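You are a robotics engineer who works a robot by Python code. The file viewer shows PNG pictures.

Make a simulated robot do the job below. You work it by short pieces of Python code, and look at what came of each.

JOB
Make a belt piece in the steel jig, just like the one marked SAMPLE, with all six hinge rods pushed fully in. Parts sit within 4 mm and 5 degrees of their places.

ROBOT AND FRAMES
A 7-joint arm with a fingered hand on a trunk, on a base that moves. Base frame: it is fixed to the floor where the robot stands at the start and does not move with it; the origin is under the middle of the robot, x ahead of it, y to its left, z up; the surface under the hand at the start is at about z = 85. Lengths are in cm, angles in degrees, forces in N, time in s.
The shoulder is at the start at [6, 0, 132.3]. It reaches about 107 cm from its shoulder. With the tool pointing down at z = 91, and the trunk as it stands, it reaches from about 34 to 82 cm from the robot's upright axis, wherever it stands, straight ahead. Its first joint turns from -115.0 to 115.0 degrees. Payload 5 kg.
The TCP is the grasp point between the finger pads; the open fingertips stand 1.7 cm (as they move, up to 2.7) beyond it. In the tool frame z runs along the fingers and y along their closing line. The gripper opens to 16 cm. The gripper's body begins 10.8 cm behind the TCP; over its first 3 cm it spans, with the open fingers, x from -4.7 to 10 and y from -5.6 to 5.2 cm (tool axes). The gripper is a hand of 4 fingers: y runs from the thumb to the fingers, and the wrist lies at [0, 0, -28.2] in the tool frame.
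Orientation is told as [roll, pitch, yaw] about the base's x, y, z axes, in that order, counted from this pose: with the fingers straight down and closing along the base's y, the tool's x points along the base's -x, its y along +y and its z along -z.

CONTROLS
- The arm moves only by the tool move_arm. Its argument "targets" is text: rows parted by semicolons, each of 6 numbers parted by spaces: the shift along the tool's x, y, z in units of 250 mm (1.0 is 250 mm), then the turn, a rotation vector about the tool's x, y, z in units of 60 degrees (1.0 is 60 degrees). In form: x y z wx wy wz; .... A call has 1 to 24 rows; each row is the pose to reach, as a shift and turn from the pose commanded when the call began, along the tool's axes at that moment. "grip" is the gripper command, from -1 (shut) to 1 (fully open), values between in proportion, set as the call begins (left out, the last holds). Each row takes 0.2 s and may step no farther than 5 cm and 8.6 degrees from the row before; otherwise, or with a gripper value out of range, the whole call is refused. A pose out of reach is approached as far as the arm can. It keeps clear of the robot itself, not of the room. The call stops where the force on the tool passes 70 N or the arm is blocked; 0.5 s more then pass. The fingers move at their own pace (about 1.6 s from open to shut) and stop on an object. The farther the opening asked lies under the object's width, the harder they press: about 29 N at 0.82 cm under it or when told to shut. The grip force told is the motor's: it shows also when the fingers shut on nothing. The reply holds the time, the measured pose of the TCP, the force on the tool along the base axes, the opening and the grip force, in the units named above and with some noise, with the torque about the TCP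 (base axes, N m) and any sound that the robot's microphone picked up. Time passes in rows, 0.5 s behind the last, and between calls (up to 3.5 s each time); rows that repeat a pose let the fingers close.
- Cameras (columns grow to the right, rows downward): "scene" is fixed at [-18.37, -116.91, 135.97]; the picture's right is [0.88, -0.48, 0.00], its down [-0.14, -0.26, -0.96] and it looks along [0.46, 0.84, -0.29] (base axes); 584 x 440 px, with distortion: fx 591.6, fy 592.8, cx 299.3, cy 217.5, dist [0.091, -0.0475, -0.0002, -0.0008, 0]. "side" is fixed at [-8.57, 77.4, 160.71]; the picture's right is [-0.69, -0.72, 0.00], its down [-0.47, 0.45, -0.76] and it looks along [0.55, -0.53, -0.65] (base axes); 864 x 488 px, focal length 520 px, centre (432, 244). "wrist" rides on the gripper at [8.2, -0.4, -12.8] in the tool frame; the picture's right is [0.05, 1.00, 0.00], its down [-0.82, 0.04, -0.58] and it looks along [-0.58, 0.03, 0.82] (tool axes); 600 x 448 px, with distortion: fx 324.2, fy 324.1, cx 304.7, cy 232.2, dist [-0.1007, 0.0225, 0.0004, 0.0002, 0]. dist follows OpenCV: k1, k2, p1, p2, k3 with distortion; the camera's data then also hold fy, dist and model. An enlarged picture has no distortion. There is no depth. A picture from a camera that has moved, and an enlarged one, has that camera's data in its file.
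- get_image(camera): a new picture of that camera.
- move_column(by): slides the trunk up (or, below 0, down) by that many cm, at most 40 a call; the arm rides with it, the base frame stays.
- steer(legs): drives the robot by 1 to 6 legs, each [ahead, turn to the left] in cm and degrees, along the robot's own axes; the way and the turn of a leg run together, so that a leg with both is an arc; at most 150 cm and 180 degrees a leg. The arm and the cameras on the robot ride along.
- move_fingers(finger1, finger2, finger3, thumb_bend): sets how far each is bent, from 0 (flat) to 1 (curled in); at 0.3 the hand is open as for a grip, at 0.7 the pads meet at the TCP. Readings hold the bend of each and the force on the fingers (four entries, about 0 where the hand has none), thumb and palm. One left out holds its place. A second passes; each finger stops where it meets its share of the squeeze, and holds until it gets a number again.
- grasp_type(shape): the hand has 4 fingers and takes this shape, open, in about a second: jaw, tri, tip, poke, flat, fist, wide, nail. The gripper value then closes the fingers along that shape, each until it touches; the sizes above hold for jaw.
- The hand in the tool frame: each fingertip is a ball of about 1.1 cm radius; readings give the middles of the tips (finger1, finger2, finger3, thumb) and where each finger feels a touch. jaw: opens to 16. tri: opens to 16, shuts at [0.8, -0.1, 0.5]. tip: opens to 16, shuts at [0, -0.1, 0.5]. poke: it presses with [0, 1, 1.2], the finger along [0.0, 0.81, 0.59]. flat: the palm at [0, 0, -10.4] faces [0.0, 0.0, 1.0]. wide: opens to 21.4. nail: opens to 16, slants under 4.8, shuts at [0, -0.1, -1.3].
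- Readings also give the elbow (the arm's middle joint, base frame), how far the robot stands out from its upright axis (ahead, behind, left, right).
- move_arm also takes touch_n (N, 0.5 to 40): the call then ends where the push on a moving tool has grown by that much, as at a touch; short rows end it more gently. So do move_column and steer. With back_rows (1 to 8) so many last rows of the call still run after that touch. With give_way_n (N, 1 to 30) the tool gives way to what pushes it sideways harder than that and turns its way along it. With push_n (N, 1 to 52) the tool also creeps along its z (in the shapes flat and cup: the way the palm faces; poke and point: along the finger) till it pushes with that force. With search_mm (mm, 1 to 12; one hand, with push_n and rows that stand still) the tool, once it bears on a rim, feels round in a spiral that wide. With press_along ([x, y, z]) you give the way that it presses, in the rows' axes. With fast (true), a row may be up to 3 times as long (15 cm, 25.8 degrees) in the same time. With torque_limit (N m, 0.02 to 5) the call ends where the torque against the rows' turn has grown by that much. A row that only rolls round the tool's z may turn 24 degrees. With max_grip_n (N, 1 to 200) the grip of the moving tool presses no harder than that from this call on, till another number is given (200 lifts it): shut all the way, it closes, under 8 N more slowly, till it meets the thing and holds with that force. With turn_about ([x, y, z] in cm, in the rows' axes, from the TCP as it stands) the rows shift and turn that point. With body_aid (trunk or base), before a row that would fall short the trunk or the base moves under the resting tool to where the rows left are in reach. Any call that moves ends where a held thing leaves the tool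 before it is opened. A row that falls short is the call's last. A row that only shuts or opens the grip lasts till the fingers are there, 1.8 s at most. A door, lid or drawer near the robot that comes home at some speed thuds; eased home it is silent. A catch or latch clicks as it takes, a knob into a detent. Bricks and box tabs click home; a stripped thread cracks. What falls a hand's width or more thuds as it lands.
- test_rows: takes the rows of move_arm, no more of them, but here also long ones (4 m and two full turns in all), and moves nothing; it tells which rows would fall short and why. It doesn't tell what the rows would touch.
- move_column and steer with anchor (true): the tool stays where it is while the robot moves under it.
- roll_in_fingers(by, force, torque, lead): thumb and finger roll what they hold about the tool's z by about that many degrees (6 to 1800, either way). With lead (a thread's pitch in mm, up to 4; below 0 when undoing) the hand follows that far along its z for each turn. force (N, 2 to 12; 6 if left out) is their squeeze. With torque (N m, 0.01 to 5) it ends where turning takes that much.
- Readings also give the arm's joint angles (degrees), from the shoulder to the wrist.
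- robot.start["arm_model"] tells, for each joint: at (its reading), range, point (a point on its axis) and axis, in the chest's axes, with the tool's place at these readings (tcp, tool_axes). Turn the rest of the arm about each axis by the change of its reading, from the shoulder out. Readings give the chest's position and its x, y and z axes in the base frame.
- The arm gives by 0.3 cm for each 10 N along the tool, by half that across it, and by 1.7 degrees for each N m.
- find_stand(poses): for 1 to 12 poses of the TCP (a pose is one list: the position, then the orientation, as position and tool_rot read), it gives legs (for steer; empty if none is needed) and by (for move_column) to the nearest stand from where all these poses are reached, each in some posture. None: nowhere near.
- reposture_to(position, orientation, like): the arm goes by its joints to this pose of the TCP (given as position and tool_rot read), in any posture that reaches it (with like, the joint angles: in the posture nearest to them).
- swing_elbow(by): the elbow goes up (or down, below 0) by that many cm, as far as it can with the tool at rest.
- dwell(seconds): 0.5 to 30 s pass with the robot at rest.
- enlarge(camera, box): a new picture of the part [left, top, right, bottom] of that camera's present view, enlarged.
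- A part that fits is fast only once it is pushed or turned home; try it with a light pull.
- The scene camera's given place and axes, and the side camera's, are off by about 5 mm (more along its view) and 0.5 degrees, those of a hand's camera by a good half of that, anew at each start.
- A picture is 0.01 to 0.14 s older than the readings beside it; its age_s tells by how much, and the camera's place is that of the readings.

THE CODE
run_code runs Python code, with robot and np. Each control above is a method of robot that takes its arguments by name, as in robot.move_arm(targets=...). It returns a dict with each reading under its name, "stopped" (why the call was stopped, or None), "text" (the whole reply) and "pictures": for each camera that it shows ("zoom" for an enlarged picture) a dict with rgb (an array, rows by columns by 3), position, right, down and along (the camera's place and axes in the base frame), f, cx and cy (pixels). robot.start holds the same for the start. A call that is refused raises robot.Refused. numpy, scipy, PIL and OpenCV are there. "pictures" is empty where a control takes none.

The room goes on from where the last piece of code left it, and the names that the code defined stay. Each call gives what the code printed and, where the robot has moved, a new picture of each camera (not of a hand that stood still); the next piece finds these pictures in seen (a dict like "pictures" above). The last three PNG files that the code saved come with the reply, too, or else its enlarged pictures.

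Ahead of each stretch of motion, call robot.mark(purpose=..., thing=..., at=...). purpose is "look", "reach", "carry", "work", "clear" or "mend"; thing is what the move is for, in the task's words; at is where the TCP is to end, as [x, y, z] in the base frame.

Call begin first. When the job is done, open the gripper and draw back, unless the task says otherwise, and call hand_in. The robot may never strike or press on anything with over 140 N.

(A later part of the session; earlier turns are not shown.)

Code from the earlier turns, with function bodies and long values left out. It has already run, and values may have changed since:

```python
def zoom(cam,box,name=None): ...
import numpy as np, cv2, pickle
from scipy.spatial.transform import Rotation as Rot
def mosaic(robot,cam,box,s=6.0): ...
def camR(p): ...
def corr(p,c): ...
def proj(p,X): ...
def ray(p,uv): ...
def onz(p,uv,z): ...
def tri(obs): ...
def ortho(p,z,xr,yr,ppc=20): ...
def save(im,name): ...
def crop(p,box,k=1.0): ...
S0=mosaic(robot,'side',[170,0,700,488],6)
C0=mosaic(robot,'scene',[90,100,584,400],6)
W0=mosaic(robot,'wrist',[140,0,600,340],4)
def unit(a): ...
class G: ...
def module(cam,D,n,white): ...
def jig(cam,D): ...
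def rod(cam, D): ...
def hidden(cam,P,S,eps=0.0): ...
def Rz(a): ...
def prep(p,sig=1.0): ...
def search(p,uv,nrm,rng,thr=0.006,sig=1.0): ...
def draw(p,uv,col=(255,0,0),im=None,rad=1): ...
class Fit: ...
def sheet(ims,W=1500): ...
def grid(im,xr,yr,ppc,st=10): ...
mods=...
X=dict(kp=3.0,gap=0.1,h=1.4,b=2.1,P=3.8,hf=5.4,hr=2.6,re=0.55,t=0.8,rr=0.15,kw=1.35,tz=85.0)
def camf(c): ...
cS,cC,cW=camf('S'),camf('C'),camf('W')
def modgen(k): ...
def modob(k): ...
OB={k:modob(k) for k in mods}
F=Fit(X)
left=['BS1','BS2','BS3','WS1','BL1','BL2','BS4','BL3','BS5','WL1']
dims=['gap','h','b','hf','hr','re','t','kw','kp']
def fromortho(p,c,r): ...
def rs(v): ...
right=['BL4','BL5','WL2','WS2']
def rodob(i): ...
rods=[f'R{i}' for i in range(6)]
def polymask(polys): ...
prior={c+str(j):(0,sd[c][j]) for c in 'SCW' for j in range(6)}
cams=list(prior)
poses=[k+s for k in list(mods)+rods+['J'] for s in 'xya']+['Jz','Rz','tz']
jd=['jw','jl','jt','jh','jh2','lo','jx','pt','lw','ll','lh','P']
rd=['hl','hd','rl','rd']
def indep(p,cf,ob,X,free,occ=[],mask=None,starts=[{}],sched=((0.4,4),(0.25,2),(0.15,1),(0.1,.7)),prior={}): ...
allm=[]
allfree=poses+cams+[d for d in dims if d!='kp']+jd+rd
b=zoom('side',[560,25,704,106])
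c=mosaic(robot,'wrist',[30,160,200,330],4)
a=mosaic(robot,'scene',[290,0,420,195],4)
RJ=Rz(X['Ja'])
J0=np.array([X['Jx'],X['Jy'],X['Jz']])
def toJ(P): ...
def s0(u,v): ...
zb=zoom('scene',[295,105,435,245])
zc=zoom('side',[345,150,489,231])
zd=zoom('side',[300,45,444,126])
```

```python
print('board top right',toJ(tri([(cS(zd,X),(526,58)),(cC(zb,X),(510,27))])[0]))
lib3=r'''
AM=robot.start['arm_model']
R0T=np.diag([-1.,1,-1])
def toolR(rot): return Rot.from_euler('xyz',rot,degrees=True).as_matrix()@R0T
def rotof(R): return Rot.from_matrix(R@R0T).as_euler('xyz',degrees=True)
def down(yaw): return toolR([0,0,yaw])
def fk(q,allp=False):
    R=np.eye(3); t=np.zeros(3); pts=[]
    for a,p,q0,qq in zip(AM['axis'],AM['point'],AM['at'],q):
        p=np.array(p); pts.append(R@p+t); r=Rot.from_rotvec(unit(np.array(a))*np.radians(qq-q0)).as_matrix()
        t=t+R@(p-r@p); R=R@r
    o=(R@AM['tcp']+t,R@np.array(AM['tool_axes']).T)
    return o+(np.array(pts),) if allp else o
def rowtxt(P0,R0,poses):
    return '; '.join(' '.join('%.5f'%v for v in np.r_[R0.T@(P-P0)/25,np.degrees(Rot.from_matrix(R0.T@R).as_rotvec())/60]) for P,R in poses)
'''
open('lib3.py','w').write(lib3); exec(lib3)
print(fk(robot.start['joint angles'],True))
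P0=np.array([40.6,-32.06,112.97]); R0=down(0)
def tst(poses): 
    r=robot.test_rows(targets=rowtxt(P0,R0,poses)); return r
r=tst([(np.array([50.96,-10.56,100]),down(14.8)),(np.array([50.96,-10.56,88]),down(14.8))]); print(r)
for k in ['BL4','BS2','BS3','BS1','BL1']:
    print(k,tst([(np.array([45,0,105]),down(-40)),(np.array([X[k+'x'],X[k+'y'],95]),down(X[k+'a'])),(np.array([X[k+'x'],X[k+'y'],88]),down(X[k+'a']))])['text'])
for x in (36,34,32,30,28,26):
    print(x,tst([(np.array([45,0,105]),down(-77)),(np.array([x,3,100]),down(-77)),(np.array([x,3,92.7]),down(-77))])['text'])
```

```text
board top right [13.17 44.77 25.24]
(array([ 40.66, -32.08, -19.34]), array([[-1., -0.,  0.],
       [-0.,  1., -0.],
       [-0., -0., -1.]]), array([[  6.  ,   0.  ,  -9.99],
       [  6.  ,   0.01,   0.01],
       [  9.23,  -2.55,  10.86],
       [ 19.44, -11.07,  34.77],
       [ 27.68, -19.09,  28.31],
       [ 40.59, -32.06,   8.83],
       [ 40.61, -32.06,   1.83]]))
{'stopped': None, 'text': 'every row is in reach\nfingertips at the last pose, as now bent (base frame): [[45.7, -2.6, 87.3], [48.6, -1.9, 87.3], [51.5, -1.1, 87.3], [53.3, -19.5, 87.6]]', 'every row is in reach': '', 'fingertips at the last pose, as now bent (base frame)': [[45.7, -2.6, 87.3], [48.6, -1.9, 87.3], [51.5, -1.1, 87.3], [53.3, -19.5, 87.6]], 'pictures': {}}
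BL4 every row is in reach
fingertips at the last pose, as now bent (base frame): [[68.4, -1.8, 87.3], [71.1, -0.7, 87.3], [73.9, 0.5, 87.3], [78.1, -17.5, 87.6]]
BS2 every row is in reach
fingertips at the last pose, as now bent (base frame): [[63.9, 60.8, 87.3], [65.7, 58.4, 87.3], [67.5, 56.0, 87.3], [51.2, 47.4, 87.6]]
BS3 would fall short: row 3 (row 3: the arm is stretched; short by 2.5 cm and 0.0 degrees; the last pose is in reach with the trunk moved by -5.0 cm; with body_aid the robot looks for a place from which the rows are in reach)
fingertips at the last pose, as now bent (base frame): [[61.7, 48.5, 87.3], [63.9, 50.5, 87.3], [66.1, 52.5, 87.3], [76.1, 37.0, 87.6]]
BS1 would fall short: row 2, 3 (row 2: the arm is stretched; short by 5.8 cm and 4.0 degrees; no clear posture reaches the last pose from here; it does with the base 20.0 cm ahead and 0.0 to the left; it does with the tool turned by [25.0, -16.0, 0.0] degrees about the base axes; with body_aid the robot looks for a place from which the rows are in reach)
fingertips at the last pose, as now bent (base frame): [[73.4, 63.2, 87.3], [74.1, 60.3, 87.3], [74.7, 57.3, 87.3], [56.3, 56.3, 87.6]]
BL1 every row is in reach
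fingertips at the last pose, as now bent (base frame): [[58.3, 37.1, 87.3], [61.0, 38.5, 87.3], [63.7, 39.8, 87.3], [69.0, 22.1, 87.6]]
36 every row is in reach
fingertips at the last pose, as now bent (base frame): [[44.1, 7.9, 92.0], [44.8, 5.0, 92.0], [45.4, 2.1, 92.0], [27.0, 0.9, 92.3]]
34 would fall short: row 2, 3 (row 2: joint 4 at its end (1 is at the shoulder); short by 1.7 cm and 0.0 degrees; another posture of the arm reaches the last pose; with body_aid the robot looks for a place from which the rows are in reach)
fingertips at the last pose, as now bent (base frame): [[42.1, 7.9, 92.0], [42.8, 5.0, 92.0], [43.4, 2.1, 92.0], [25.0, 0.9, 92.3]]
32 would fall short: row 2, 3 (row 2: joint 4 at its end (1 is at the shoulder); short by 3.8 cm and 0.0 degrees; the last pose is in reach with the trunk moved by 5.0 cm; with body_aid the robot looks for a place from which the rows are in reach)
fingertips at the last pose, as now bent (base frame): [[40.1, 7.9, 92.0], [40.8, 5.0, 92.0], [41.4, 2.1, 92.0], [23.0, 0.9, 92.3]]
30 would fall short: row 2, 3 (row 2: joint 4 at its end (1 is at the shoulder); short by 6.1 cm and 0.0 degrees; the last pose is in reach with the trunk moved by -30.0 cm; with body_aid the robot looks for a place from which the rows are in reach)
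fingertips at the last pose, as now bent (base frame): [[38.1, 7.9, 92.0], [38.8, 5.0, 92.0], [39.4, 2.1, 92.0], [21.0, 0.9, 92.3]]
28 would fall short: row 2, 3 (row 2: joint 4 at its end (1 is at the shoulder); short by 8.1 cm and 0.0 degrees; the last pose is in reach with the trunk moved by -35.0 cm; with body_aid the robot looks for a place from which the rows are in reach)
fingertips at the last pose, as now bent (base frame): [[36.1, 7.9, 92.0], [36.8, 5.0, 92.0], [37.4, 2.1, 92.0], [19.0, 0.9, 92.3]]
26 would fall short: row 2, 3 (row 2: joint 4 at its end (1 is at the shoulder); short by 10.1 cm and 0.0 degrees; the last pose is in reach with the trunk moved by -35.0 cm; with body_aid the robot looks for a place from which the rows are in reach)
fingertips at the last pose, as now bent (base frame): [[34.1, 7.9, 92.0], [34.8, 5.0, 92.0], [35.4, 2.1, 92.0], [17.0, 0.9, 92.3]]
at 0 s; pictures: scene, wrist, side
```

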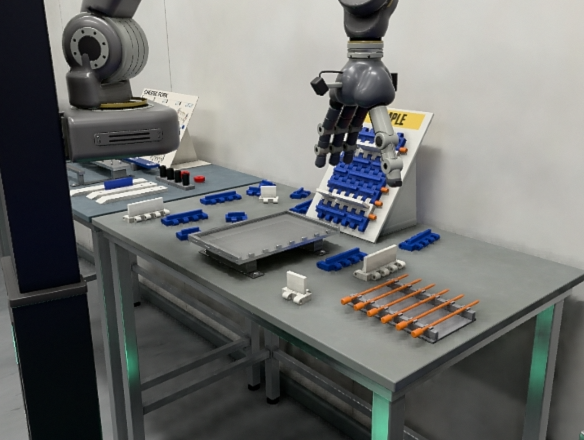

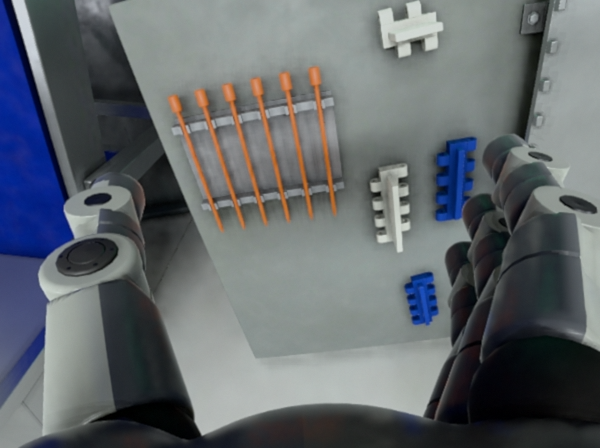

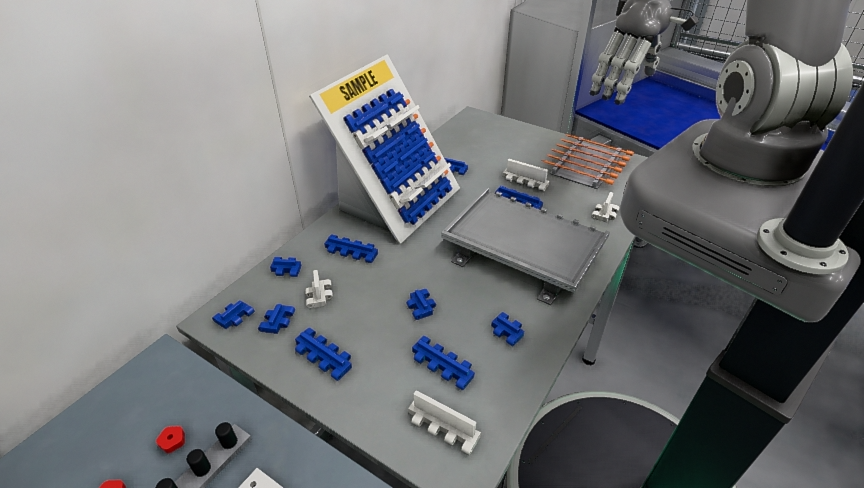

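```python
for i in range(4):
    r=robot.get_image(camera='wrist'); p=r['pictures']['wrist']
    print([k for k in r.keys()], p['position'],np.round(p['along']*100,2),np.round(p['right']*100,2), r.get('position'))
r=robot.enlarge(camera='wrist',box=[250,180,350,255]); p=r['pictures']['zoom']; print(r['text'],p['position'],p['f'],p['cx'],p['cy'])
print(robot.start['text'])
```

```text
['stopped', 'text', 'taken', 'pictures'] [ 32.27 -32.43 125.64] [ 57.8    2.81 -81.55] [-5.02 99.88 -0.13] None
['stopped', 'text', 'taken', 'pictures'] [ 32.27 -32.43 125.64] [ 57.8    2.81 -81.55] [-5.02 99.88 -0.13] None
['stopped', 'text', 'taken', 'pictures'] [ 32.27 -32.43 125.64] [ 57.8    2.81 -81.55] [-5.02 99.88 -0.13] None
['stopped', 'text', 'taken', 'pictures'] [ 32.27 -32.43 125.64] [ 57.8    2.81 -81.55] [-5.02 99.88 -0.13] None
5.92 times; it has an f, cx and cy of its own [ 32.27 -32.43 125.64] 1920.6 327.9 311.3
time_s: 0.0
position: [40.65, -32.06, 112.97]
tool_rot: [0.1, 0.0, 0.0]
contact_force: [0.1, 0.0, 0.1]
torque: [-0.03, 0.0, 0.0]
gripper_width: 15.98
grip_force: 0.1
shape: jaw
bend: [0.3, 0.3, 0.3, 0.3]
finger forces: [0.0, 0.0, 0.0, 0.0, 0.0, 0.1]
fingertips: [[2.95, 8.98, 0.76], [-0.04, 8.87, 0.62], [-2.99, 9.05, 0.72], [-0.03, -9.23, 0.41]]
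joint angles: [38.3, 20.8, -5.2, 116.1, -10.4, 50.2, -148.4]
elbow: [19.29, -11.13, 167.18]
trunk travel left (down, up): [-93.2, 5.8]
robot x, y, heading: [-0.4, -0.2, 0.1]
stands out: [47.2, 30.2, 34.5, 42.9]
chest position: [-0.14, 0.13, 132.4]
chest axes: [[1.0, 0.0, 0.0], [0.0, 1.0, 0.0], [0.0, 0.0, 1.0]]
at 0 s; pictures: 138_zoom.png
```

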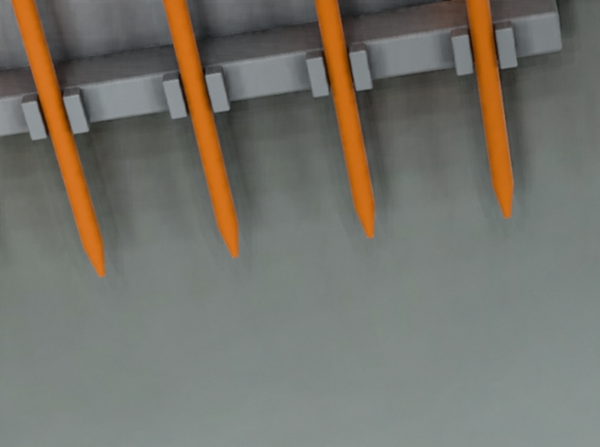

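```python
lib4=r'''
class St: pass
st=St(); st.log=[]
def gval(w): return float(np.clip(w/8-1,-1,1))
def curve(way,blend=4.0):
    # way: [(P,R)], rounded corners; returns dense 6-vectors (pos, rotvec in degrees from way[0])
    R0=way[0][1]; V=[]
    for w in way:
        rv=np.degrees(Rot.from_matrix(w[1]@R0.T).as_rotvec()); V.append(np.r_[w[0],rv])
    bl=np.broadcast_to(blend,max(len(V)-2,1)); out=[V[0]]
    def line(a,b): out.extend(a+(b-a)*t for t in np.linspace(0,1,30)[1:])
    for i in range(1,len(V)-1):
        la=np.linalg.norm((V[i]-V[i-1])[:3]); lb=np.linalg.norm((V[i+1]-V[i])[:3])
        fa=min(bl[i-1]/max(la,1e-6),0.5 if i>1 else 0.8); fb=min(bl[i-1]/max(lb,1e-6),0.5 if i<len(V)-2 else 0.8)
        a=V[i]+(V[i-1]-V[i])*fa; b=V[i]+(V[i+1]-V[i])*fb
        line(out[-1],a); out.extend((1-t)**2*a+2*t*(1-t)*V[i]+t*t*b for t in np.linspace(0,1,20)[1:])
    line(out[-1],V[-1]); return np.array(out),R0
def plan(way,blend=4.0,vmax=4.6,wmax=8.2,up=(0.3,0.65),dn=(0.6,0.3,0.1)):
    C,R0=curve([(st.P,st.R)]+[(np.array(P,float),R) for P,R in way],blend); d=np.diff(C,axis=0)
    c=np.r_[0,np.cumsum(np.maximum(np.linalg.norm(d[:,:3],axis=1)/vmax,np.linalg.norm(d[:,3:],axis=1)/wmax)+1e-9)]
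    nmid=max(0,int(np.ceil(c[-1]-sum(up)-sum(dn)))); sp=np.r_[up,np.ones(nmid),dn]; s=np.cumsum(sp)/sp.sum()*c[-1]
    Q=np.stack([np.interp(s,c,C[:,k]) for k in range(6)],1)
    return [(q[:3],Rot.from_rotvec(np.radians(q[3:])).as_matrix()@R0) for q in Q]
def brief(r):
    print('t',r['time_s'],'stop',r['stopped'],'| pos',r['position'],r['tool_rot'],'| cmd',np.round(st.P,2),np.round(rotof(st.R),2),'\n   F',r['contact_force'],'T',r['torque'],'w',r['gripper_width'],'gf',r['grip_force'],'ff',r['finger forces'],'\n   tips',r['fingertips'],'q',r['joint angles'])
    known={'stopped','text','time_s','position','tool_rot','contact_force','torque','gripper_width','grip_force','shape','bend','finger forces','fingertips','joint angles','elbow','trunk travel left (down, up)','robot x, y, heading','stands out','chest position','chest axes','pictures'}
    for k in r:
        if k not in known: print('   ',k,':',r[k])
def run(poses,width=None,quiet=False,**kw):
    if width is not None: kw['grip']=gval(width)
    r=robot.move_arm(targets=rowtxt(st.P,st.R,poses),**kw)
    if r['stopped'] is None: st.P,st.R=np.array(poses[-1][0]),poses[-1][1]
    else: st.P,st.R=np.array(r['position']),toolR(r['tool_rot'])
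    st.r=r; st.log.append(dict(P=st.P.copy(),R=st.R.copy(),r={k:v for k,v in r.items() if k!='pictures'},cam={k:v for k,v in r['pictures'].get('wrist',{}).items() if k!='rgb'}))
    if not quiet: brief(r)
    return r
def check(poses):
    t=robot.test_rows(targets=rowtxt(st.P,st.R,poses))['text'].split('\n')[0]; print(len(poses),'rows:',t); return t.startswith('every')
def mark(purpose,thing,at): robot.mark(purpose=purpose,thing=thing,at=[round(float(a),1) for a in at])
'''
open('lib4.py','w').write(lib4); exec(lib4)
st.P=np.array([40.58,-32.06,112.95]); st.R=down(0)
k='BL5'; tgt=np.array([X[k+'x'],X[k+'y'],92.5])
pl=plan([(tgt+[0,0,7],down(X[k+'a'])),(tgt,down(X[k+'a']))],blend=6,vmax=4.0)
for P,R in pl: print(P,rotof(R))
if check(pl):
    mark('reach','long blue module',[*tgt[:2],88.0]); run(pl,width=2.2)
```

```text
[ 41.   -31.18 112.4 ] [0.   0.   0.61]
[ 41.92 -29.28 111.21] [0.   0.   1.92]
[ 43.33 -26.36 109.38] [0.   0.   3.94]
[ 44.75 -23.43 107.55] [0.   0.   5.96]
[ 46.16 -20.51 105.72] [0.   0.   7.98]
[ 47.57 -17.58 103.89] [0.   0.   9.99]
[ 48.98 -14.67 102.04] [ 0.    0.   12.01]
[ 50.18 -12.19  99.56] [ 0.    0.   13.72]
[ 50.86 -10.78  96.21] [ 0.    0.   14.69]
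[ 50.96 -10.56  93.99] [ 0.    0.   14.84]
[ 50.96 -10.56  92.87] [ 0.    0.   14.84]
[ 50.96 -10.56  92.5 ] [ 0.    0.   14.84]
12 rows: every row is in reach
t 2.9 stop None | pos [50.91, -10.64, 92.28] [-0.1, 0.0, 14.8] | cmd [ 50.96 -10.56  92.5 ] [ 0.    0.   14.84] 
   F [1.2, -0.5, -0.3] T [-0.05, 0.02, 0.03] w 2.26 gf 0.1 ff [0.0, 0.0, 0.0, 0.1, 0.0, 0.0] 
   tips [[3.09, 1.65, 0.59], [-0.07, 1.63, 0.48], [-3.02, 1.62, 0.49], [-0.09, -1.93, 0.12]] q [13.8, 45.3, 0.6, 116.6, -6.7, 20.9, -122.1]
    joints allow a turn about the tool's z of : [360.0, -90.0]
at 3 s; pictures: scene, wrist, side
```

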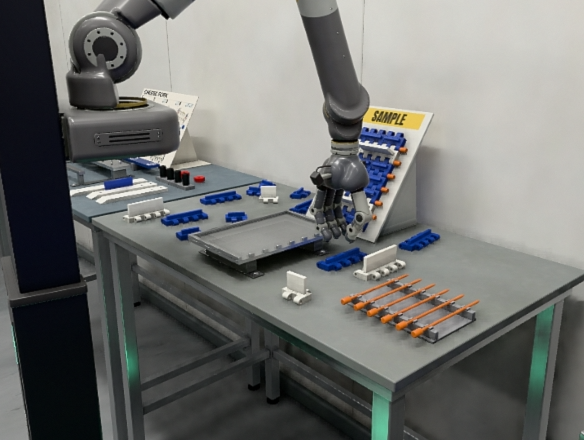

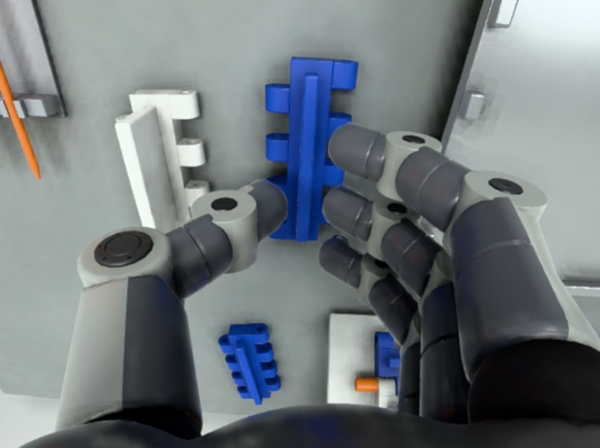

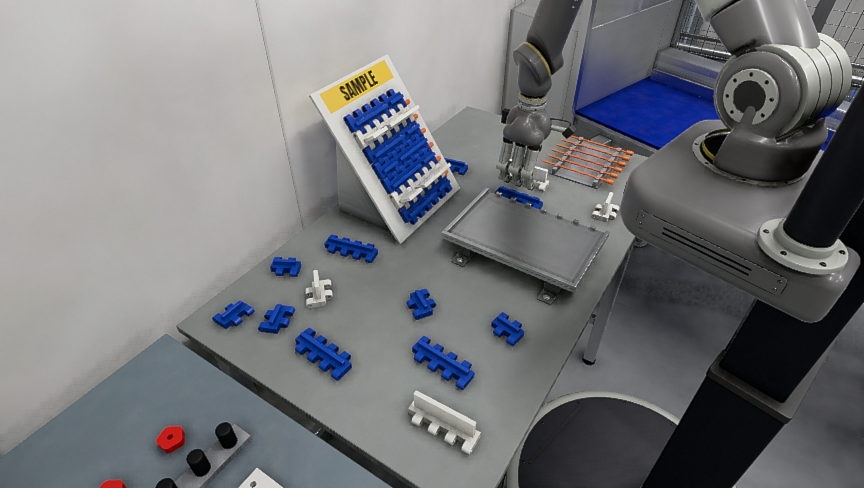

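```python
print(st.r['text'])
print({k:v for k,v in st.r['pictures']['wrist'].items() if k!='rgb'})
print({k:v for k,v in seen['wrist'].items() if k!='rgb'})
W1=mosaic(robot,'wrist',[0,0,600,448],2.5); W1['name']='w1'
print({k:v for k,v in W1.items() if k!='rgb'})
save(W1['rgb'],'z1.png')
a=zoom('scene',[295,185,392,258]); b=zoom('side',[460,130,604,211])
save(sheet([cv2.resize(a['rgb'],None,fx=1.6,fy=1.6,interpolation=cv2.INTER_CUBIC),b['rgb']],1800),'z2.png')
```

```text
time_s: 2.9
position: [50.91, -10.64, 92.28]
tool_rot: [-0.1, 0.0, 14.8]
contact_force: [1.2, -0.5, -0.3]
torque: [-0.05, 0.02, 0.03]
gripper_width: 2.26
grip_force: 0.1
shape: jaw
bend: [0.67, 0.67, 0.67, 0.64]
finger forces: [0.0, 0.0, 0.0, 0.1, 0.0, 0.0]
fingertips: [[3.09, 1.65, 0.59], [-0.07, 1.63, 0.48], [-3.02, 1.62, 0.49], [-0.09, -1.93, 0.12]]
joint angles: [13.8, 45.3, 0.6, 116.6, -6.7, 20.9, -122.1]
elbow: [35.37, -6.98, 156.87]
joints allow a turn about the tool's z of: [360.0, -90.0]
trunk travel left (down, up): [-93.2, 5.8]
robot x, y, heading: [-0.4, -0.2, 0.1]
stands out: [56.7, 30.2, 34.5, 34.5]
chest position: [-0.13, 0.13, 132.35]
chest axes: [[1.0, 0.0, -0.0001], [0.0, 1.0, 0.0], [0.0001, 0.0, 1.0]]
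Traceback (most recent call last):
  File "code21", line 3, in <module>
    print({k:v for k,v in st.r['pictures']['wrist'].items() if k!='rgb'})
                          ~~~~~~~~~~~~~~~~^^^^^^^^^
KeyError: 'wrist'
at 3 s; pictures: none, as the robot has not moved
```

```python
print({k:v for k,v in seen['wrist'].items() if k!='rgb'})
W1=mosaic(robot,'wrist',[0,0,600,448],2.5); W1['name']='w1'
print({k:v for k,v in W1.items() if k!='rgb'})
save(W1['rgb'],'z1.png')
a=zoom('scene',[295,185,392,258]); b=zoom('side',[460,130,604,211])
save(sheet([cv2.resize(a['rgb'],None,fx=1.6,fy=1.6,interpolation=cv2.INTER_CUBIC),b['rgb']],1800),'z2.png')
```

```text
{'position': array([ 43.14, -13.07, 105.04]), 'right': array([-0.3 ,  0.95,  0.  ]), 'down': array([0.78, 0.25, 0.58]), 'along': array([ 0.55,  0.18, -0.82]), 'f': 324.2, 'cx': 304.7, 'cy': 232.2, 'fy': 324.1, 'dist': array([-0.1 ,  0.02,  0.  ,  0.  ,  0.  ]), 'model': 'radial', 'age_s': 0.086}
{'position': array([ 43.14, -13.07, 105.04]), 'right': array([-0.3 ,  0.95,  0.  ]), 'down': array([0.78, 0.25, 0.58]), 'along': array([ 0.55,  0.18, -0.82]), 'f': 722.6, 'cx': np.float64(763.6462440978681), 'cy': np.float64(581.2644441264846), 'cam': 'wrist', 'name': 'w1'}
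at 3 s; pictures: z1.png, z2.png
```

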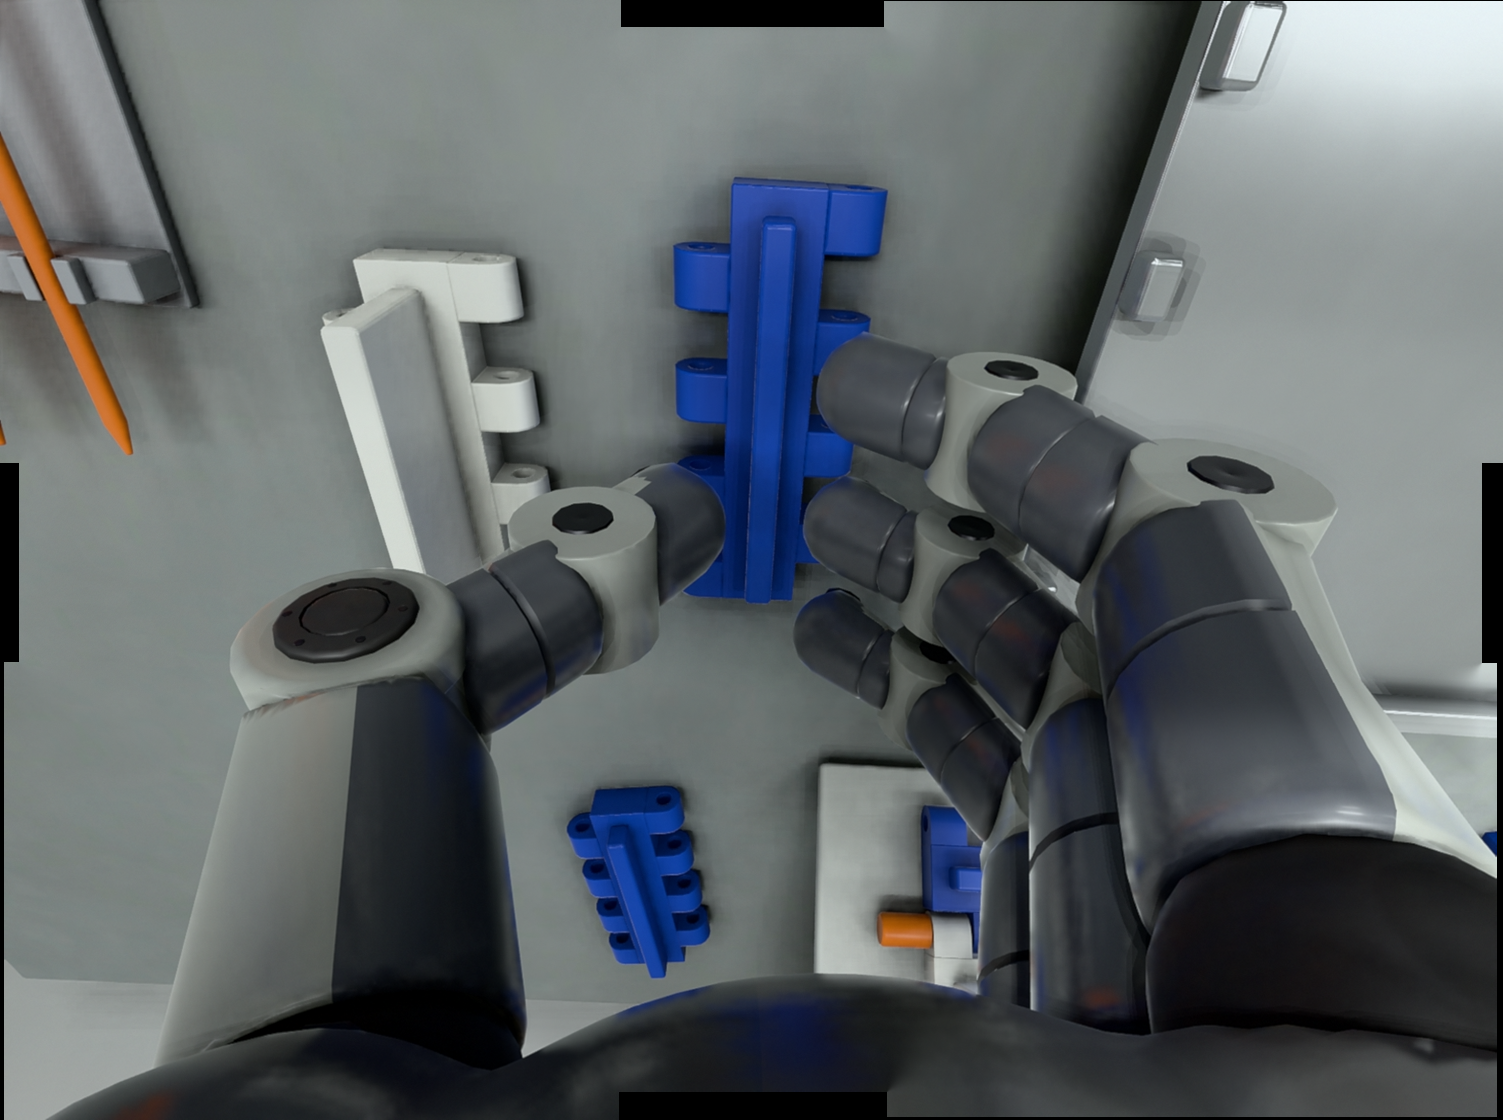

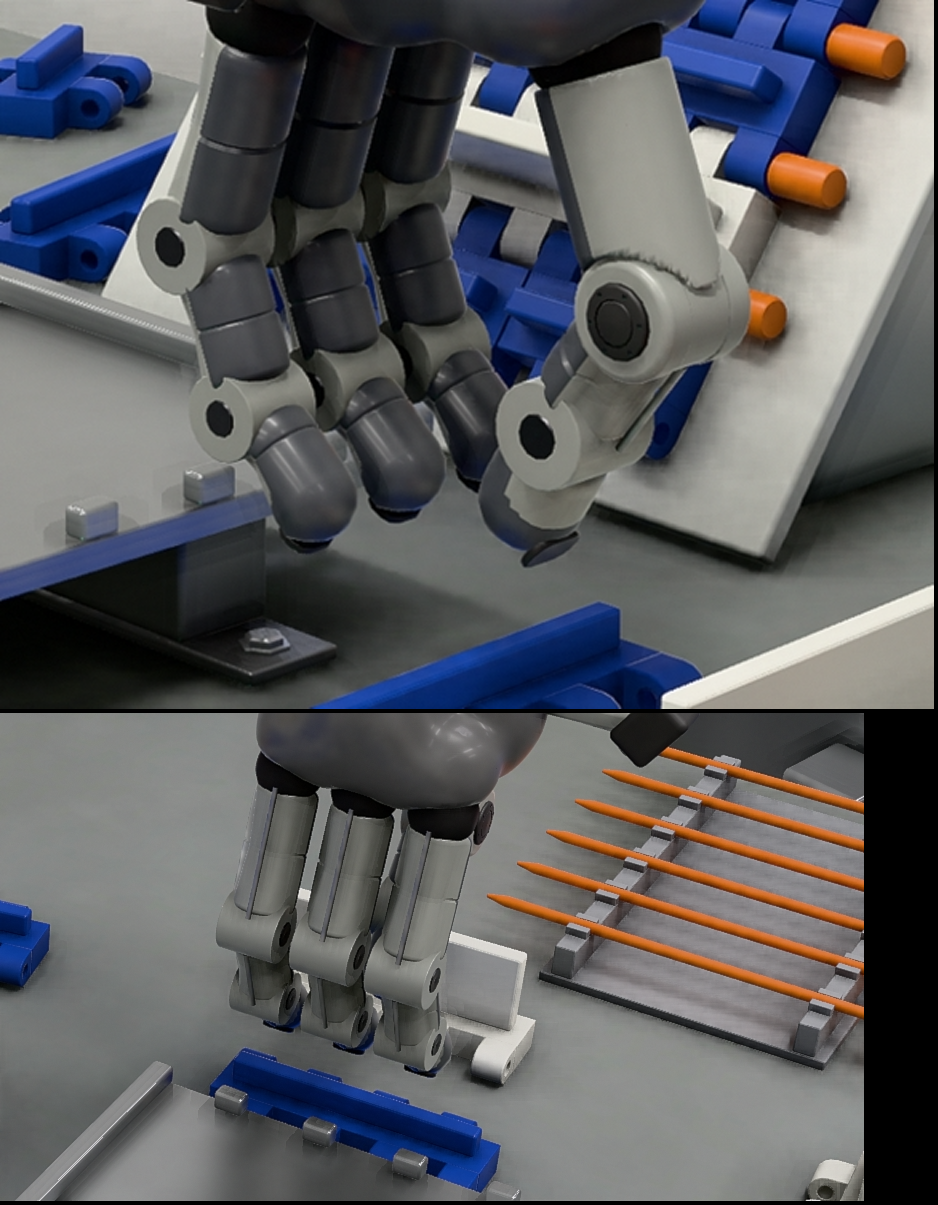

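```python
MP=np.array([8.2,-0.4,-12.8]); MR=down(0).T@camR(robot.start['pictures']['wrist'])
def toolof(p):
    R=camR(p)@MR.T; return np.array(p['position'])-R@MP,R
print(toolof(W0)[0],toolof(W1)[0],rotof(toolof(W1)[1]))
def intool(p):
    o=dict(p); o['position']=MP.copy(); o['right'],o['down'],o['along']=MR.T; return o
T1=cW(intool(W1),X)
def onx(p,uv,x):
    d=ray(p,uv); return p['position']+d*(x-p['position'][0])/d[0]
for nm,uv,x in [('f1 dip',(1011,370),4.3),('f2 dip',(971,527),1.3),('f1 pip',(1231,474),4.35),('th dip',(582,517),1.45),('th pip',(345,615),1.7)]:
    print(nm,onx(T1,uv,x))
im=W1['rgb'].copy()
for c,r in zip(st.r['fingertips'],(1.1,1.1,1.1,1.2)):
    uv=proj(T1,c); d=(np.array(c)-T1['position']); cv2.circle(im,tuple(int(v) for v in uv),int(T1['f']*r/np.linalg.norm(d)),(255,0,0),1,cv2.LINE_AA); cv2.circle(im,tuple(int(v) for v in uv),2,(255,0,0),-1)
save(cv2.resize(im[280:740,480:1120],None,fx=2,fy=2,interpolation=cv2.INTER_CUBIC),'z1.png')
Pt,Rt=toolof(W1)
sc=cC(a,X); ys=np.arange(-7,7,0.0125); zs_=np.arange(-7,3,0.0125)
ims=[]
for x in (3,0):
    Q=np.stack(np.broadcast_arrays(x+0*ys[None,:],ys[None,:],zs_[:,None]),-1)@Rt.T+Pt
    uv=proj(sc,Q).astype(np.float32); im=cv2.remap(a['rgb'],uv[...,0],uv[...,1],cv2.INTER_CUBIC)
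    for g in range(-7,8): cv2.line(im,(int((g+7)*80),0),(int((g+7)*80),800),(255,255,0) if g else (255,0,0),1); cv2.line(im,(0,int((g+7)*80)),(1120,int((g+7)*80)),(255,255,0) if g else (255,0,0),1)
    ims.append(im[240:])
save(np.vstack(ims),'z2.png')
```

```text
[ 40.47 -32.03 112.84] [ 50.94 -10.56  92.23] [ 0.12  0.08 14.88]
f1 dip [ 4.3   3.77 -1.19]
f2 dip [ 1.3   3.77 -1.17]
f1 pip [ 4.35  5.43 -4.86]
th dip [ 1.45 -3.36 -1.69]
th pip [ 1.7  -5.88 -5.02]
at 3 s; pictures: z1.png, z2.png
```

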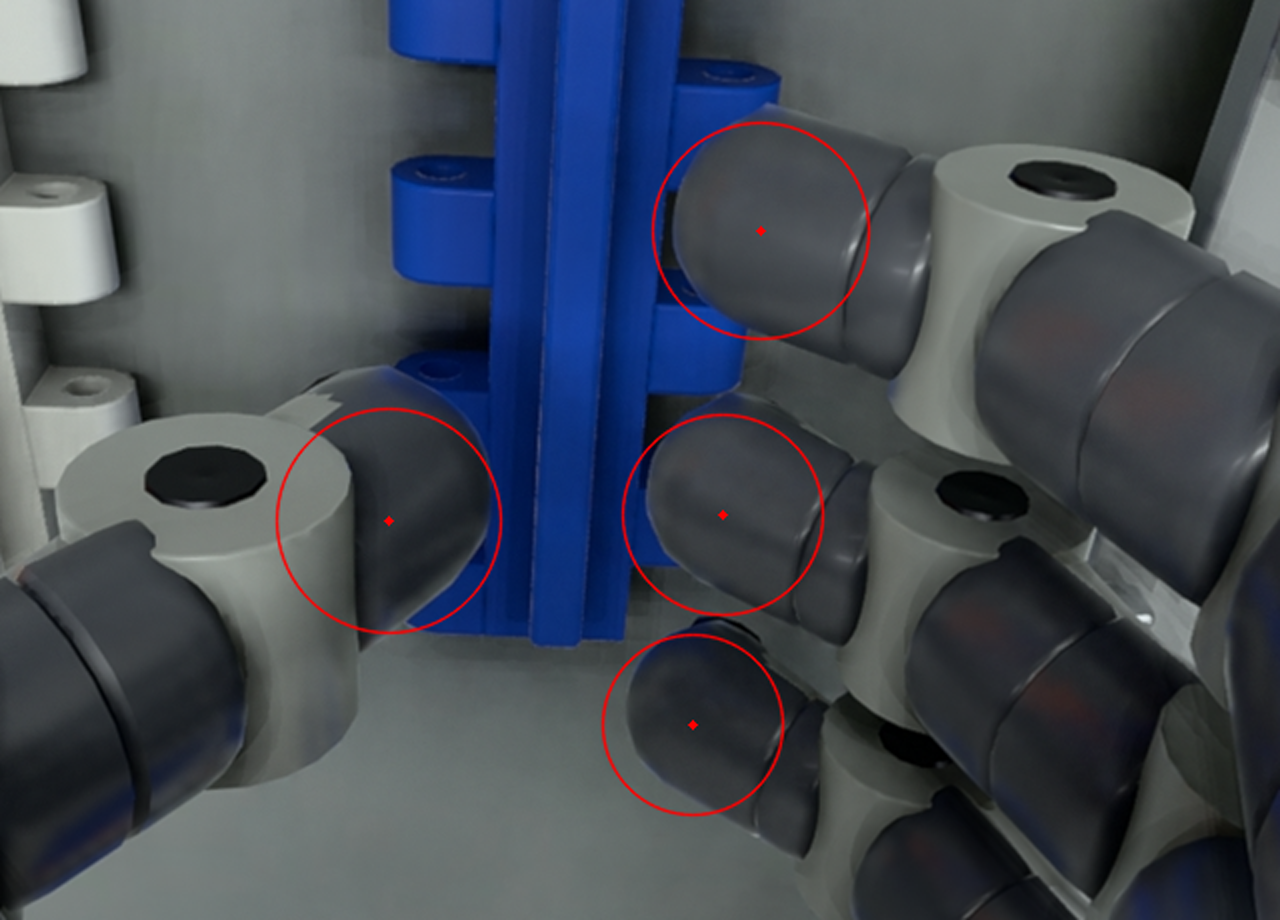

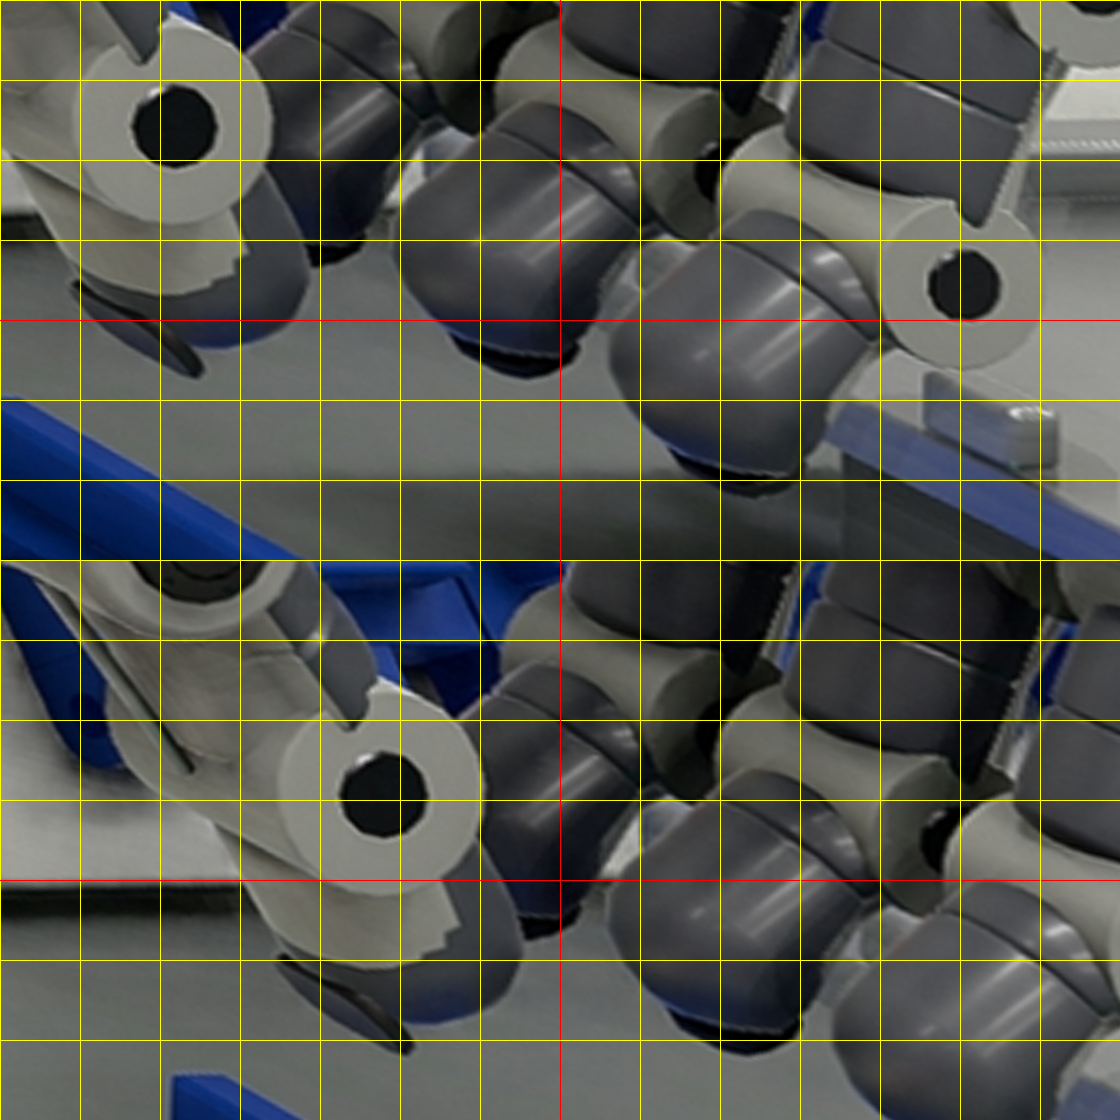

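```python
lib5=r'''
def handsph(tips,shape='jaw'):
    S=[]
    for i,t in enumerate(tips):
        t=np.array(t,float)
        if i<3:
            x=(3,0,-3)[i]; ch=[([x,t[1]+0.15,t[2]+0.2],1.3),([x,t[1]+2.1,-1.2],1.65),([x,4.8+0.4*t[1],-4.9],1.8),([x,4,-10.5],1.7)]
        else: ch=[([0,t[1]-0.1,t[2]+0.3],1.45),([0,t[1]-1.45,-1.7],1.9),([0,-5.0+0.45*t[1],-5],2.2),([0,-3.6,-10.5],2.0)]
        for (a,ra),(b,rb) in zip(ch[:-1],ch[1:]):
            for s in np.linspace(0,1,5): S.append(np.r_[np.array(a)*(1-s)+np.array(b)*s,ra*(1-s)+rb*s])
    return np.array(S)
def handmask(p,tips):
    Pt,Rt=toolof(p); S=handsph(tips); C=S[:,:3]@Rt.T+Pt; r=S[:,3]
    def f(pc,P,uv,ob):
        o=pc['position']; d=P-o; L=np.linalg.norm(d,axis=1); d=d/L[:,None]
        s=np.clip((C-o)@d.T,0,L[None,:]); dist=np.linalg.norm((C-o)[:,None,:]-s[...,None]*d[None],axis=-1)
        ok=(dist>r[:,None]).all(0)
        if p.get('cam')=='wrist': ok&=(d@pc['down'])/(d@pc['along'])<0.52
        return ok
    return f
def viewcam(name):
    # common mount correction, then a small shift of this view alone
    def f(p,X):
        o=corr(p,[X['W'+str(i)] for i in range(6)])
        return corr(o,[X[name+'_'+str(i)] for i in range(6)])
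    for i in range(6):
        X.setdefault(name+'_'+str(i),0.0); prior[name+'_'+str(i)]=(0,0.02 if i<3 else 0.03)
    return f
'''
open('lib5.py','w').write(lib5); exec(lib5)
F.views=[v if v[0] is not W0 else (W0,viewcam('w0'),v[2],v[3],v[4]) for v in F.views]
c1=viewcam('w1'); m1=handmask(W1,st.r['fingertips'])
ob1=[OB[k] for k in ['BL5','WL2','BL4','J','R0']]
F.match(0.1); base_m=list(F.m)
newm=[]
for ob in ob1:
    k=ob[2]; b=indep(W1,c1,ob,X,['w1_0','w1_1','w1_2'],[o for o in ob1 if o is not ob],m1,prior={f'w1_{i}':(0,0.2) for i in range(3)})
    print(k,round(b[0]),len(b[1]['all']),[round(float(b[2][f'w1_{i}']),2) for i in range(3)]); newm.append(b[1])
F.views.append((W1,c1,ob1,[],m1)); F.m=base_m+newm
allfree=poses+list(prior)+[d for d in dims if d!='kp']+jd+rd
for sg in (4,2,1): F.solve(allfree,prior,sig=sg)
F.match(0.1); F.solve(allfree,prior,sig=0.7)
print({k:round(float(X[k]),3) for k in dims+jd+rd+list(prior)+['Jx','Jy','Jz','Ja','Rz','tz','BL5x','BL5y','BL5a']}); print({k:round(float(F.sd[k]),3) for k in cams+['tz','Jx','Jy']})
save(F.show(W1),'z1.png')
```

```text
BL5 69 113 [-0.04, 0.01, -0.02]
WL2 49 111 [-0.07, -0.01, 0.01]
BL4 99 203 [-0.08, -0.02, -0.03]
J 13 35 [-0.04, 0.0, 0.01]
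R0 18 23 [-0.05, -0.01, -0.03]
{'gap': 0.093, 'h': 1.345, 'b': 2.296, 'hf': 4.963, 'hr': 2.451, 're': 0.606, 't': 0.839, 'kw': 1.385, 'kp': 3.003, 'jw': 18.204, 'jl': 28.264, 'jt': 0.889, 'jh': 0.806, 'jh2': 0.832, 'lo': -0.003, 'jx': 0.747, 'pt': 0.761, 'lw': 0.742, 'll': 1.181, 'lh': 0.785, 'P': 3.806, 'hl': 1.806, 'hd': 1.139, 'rl': 17.823, 'rd': 0.473, 'S0': 0.323, 'S1': 0.323, 'S2': -0.468, 'S3': -0.181, 'S4': 0.174, 'S5': 0.164, 'C0': -0.326, 'C1': -0.002, 'C2': 0.781, 'C3': -0.525, 'C4': -0.056, 'C5': 0.188, 'W0': -0.089, 'W1': 0.08, 'W2': -0.029, 'W3': 0.244, 'W4': 0.133, 'W5': -0.074, 'w0_0': 0.003, 'w0_1': -0.0, 'w0_2': 0.002, 'w0_3': 0.0, 'w0_4': 0.013, 'w0_5': -0.011, 'w1_0': -0.004, 'w1_1': 0.001, 'w1_2': -0.002, 'w1_3': 0.003, 'w1_4': -0.011, 'w1_5': 0.01, 'Jx': 38.319, 'Jy': 3.608, 'Jz': 89.718, 'Ja': -77.273, 'Rz': 86.999, 'tz': 84.776, 'BL5x': 50.868, 'BL5y': -10.537, 'BL5a': 14.881}
{'S0': 0.184, 'S1': 0.19, 'S2': 0.187, 'S3': 0.035, 'S4': 0.086, 'S5': 0.07, 'C0': 0.228, 'C1': 0.196, 'C2': 0.193, 'C3': 0.015, 'C4': 0.099, 'C5': 0.035, 'W0': 0.144, 'W1': 0.148, 'W2': 0.199, 'W3': 0.051, 'W4': 0.075, 'W5': 0.094, 'tz': 0.205, 'Jx': 0.131, 'Jy': 0.15}
at 3 s; pictures: z1.png
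```

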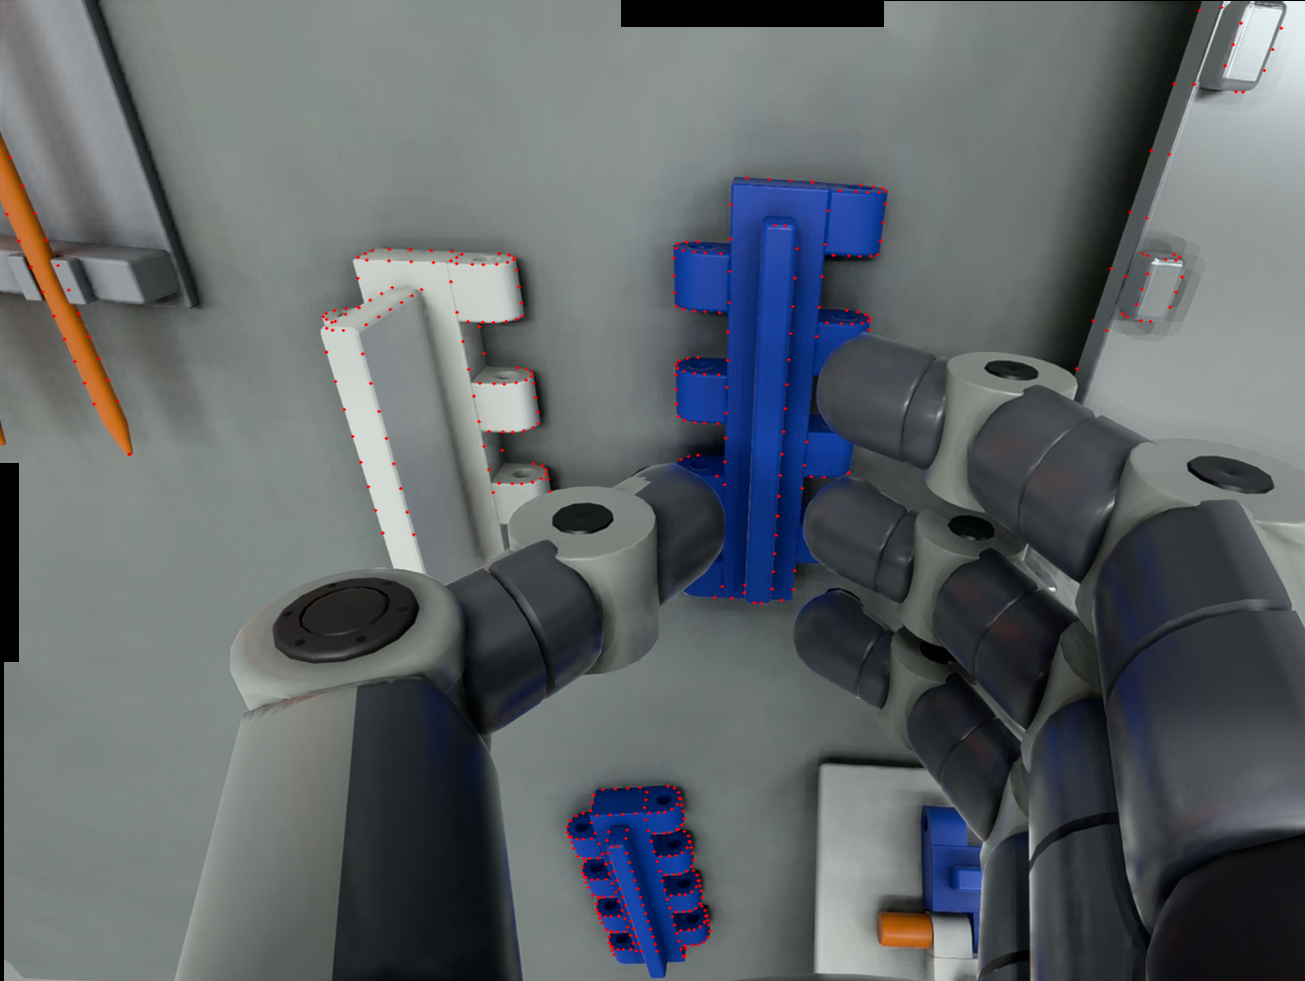

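```python
def now():
    p=robot.get_image(camera='wrist')['pictures']['wrist']; return toolof(p)
def resync():
    # shift the book-kept command so that it equals the pose that the hand camera's data give
    P,R=now(); d=P-st.P; st.P,st.R=P,R; return d
print(resync())
k='BL5'; Rg=down(X[k+'a']); tg=np.array([X[k+'x'],X[k+'y'],87.4])
pl=[(np.r_[tg[:2],z],Rg) for z in (91,89.6,88.7,88.3,88.0,87.8,87.6,87.4)]
r=run(pl,touch_n=2.5); print(r['text']); print(now()[0])
```

```text
[-0.03  0.   -0.27]
t 5.6 stop stopped in row 7: the force on the tool changed by as much as was asked; the commanded pose now lies on the row's line, as far along as the tool got | pos [50.97, -10.61, 88.16] [-0.1, 0.0, 14.8] | cmd [ 50.97 -10.61  88.16] [-0.1  0.  14.8] 
   F [-0.5, -0.4, -0.3] T [0.02, 0.02, 0.02] w 2.18 gf 0.1 ff [0.1, 0.0, 0.1, 0.0, 0.1, 0.1] 
   tips [[3.0, 2.1, 0.59], [-0.03, 2.15, 0.65], [-3.01, 2.11, 0.61], [-0.07, -2.28, 0.4]] q [14.0, 51.0, 0.7, 114.7, -6.4, 16.6, -120.4]
    joints allow a turn about the tool's z of : [360.0, -100.0]
    stopped in row 7 : the force on the tool changed by as much as was asked; the commanded pose now lies on the row's line, as far along as the tool got
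time_s: 5.6
position: [50.97, -10.61, 88.16]
tool_rot: [-0.1, 0.0, 14.8]
contact_force: [-0.5, -0.4, -0.3]
torque: [0.02, 0.02, 0.02]
gripper_width: 2.18
grip_force: 0.1
shape: jaw
bend: [0.65, 0.65, 0.65, 0.65]
finger forces: [0.1, 0.0, 0.1, 0.0, 0.1, 0.1]
fingertips: [[3.0, 2.1, 0.59], [-0.03, 2.15, 0.65], [-3.01, 2.11, 0.61], [-0.07, -2.28, 0.4]]
joint angles: [14.0, 51.0, 0.7, 114.7, -6.4, 16.6, -120.4]
elbow: [37.32, -7.91, 153.68]
joints allow a turn about the tool's z of: [360.0, -100.0]
trunk travel left (down, up): [-93.2, 5.8]
robot x, y, heading: [-0.4, -0.2, 0.1]
stands out: [56.4, 30.2, 34.5, 34.5]
chest position: [-0.14, 0.13, 132.35]
chest axes: [[1.0, 0.0, 0.0], [0.0, 1.0, 0.0], [0.0, 0.0, 1.0]]
stopped in row 7: the force on the tool changed by as much as was asked; the commanded pose now lies on the row's line, as far along as the tool got
[ 50.76 -10.61  88.25]
at 6 s; pictures: scene, wrist, side
```

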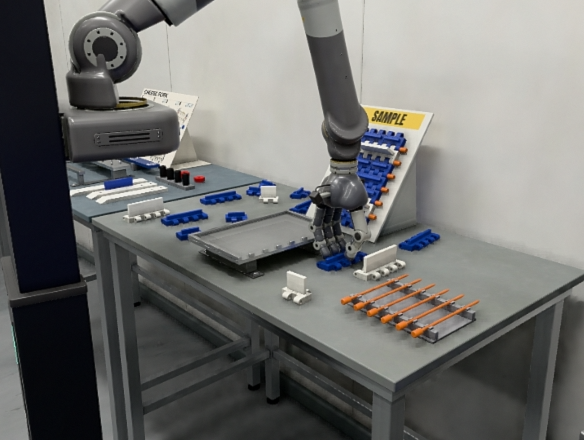

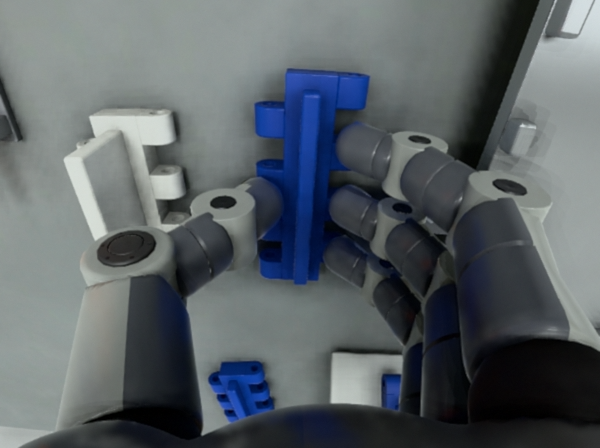

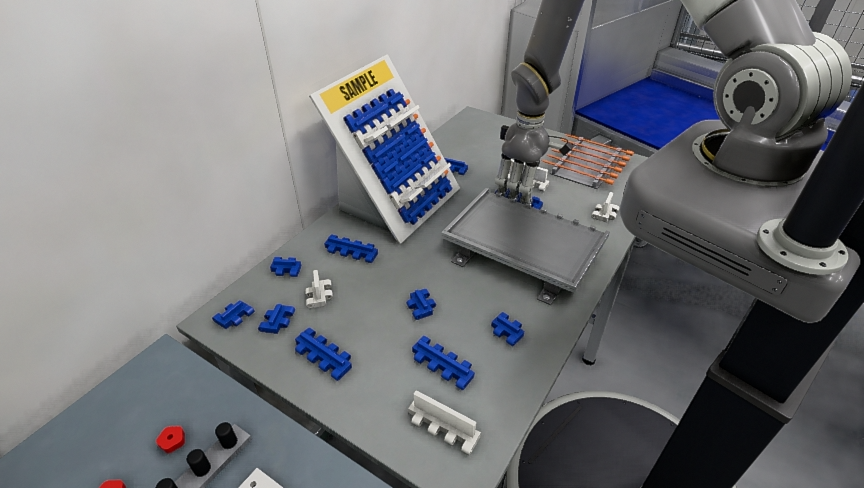

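```python
W2=mosaic(robot,'wrist',[200,60,400,290],4); W2['name']='w2'
a=zoom('scene',[295,205,392,278])
Pt,Rt=toolof(W2); print(Pt,rotof(Rt))
def section(p,Pt,Rt,x,yr=(-6,6),zr=(-3,4),k=80):
    ys=np.arange(*yr,1/k); zs_=np.arange(*zr,1/k)
    Q=np.stack(np.broadcast_arrays(x+0*ys[None,:],ys[None,:],zs_[:,None]),-1)@Rt.T+Pt
    uv=proj(p,Q).astype(np.float32); im=cv2.remap(p['rgb'],uv[...,0],uv[...,1],cv2.INTER_CUBIC)
    for g in range(yr[0],yr[1]): cv2.line(im,(int((g-yr[0])*k),0),(int((g-yr[0])*k),2000),(255,255,0) if g else (255,0,0),1)
    for g in range(zr[0],zr[1]): cv2.line(im,(0,int((g-zr[0])*k)),(2000,int((g-zr[0])*k)),(255,255,0) if g else (255,0,0),1)
    return im
save(np.vstack([section(cC(a,X),Pt,Rt,x) for x in (3,0)]),'z2.png')
T1=cW(intool(W2),X); im=W2['rgb'].copy()
for c,r in zip(st.r['fingertips'],(1.1,1.1,1.1,1.2)):
    uv=proj(T1,c); d=(np.array(c)-T1['position']); cv2.circle(im,tuple(int(v) for v in uv),int(T1['f']*r/np.linalg.norm(d)),(255,0,0),1,cv2.LINE_AA); cv2.circle(im,tuple(int(v) for v in uv),2,(255,0,0),-1)
save(im,'z1.png'); save(cv2.resize(a['rgb'],None,fx=2,fy=2,interpolation=cv2.INTER_CUBIC),'z3.png')
```

```text
[ 50.76 -10.61  88.25] [ 0.16  0.06 14.86]
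at 6 s; pictures: z2.png, z1.png, z3.png
```

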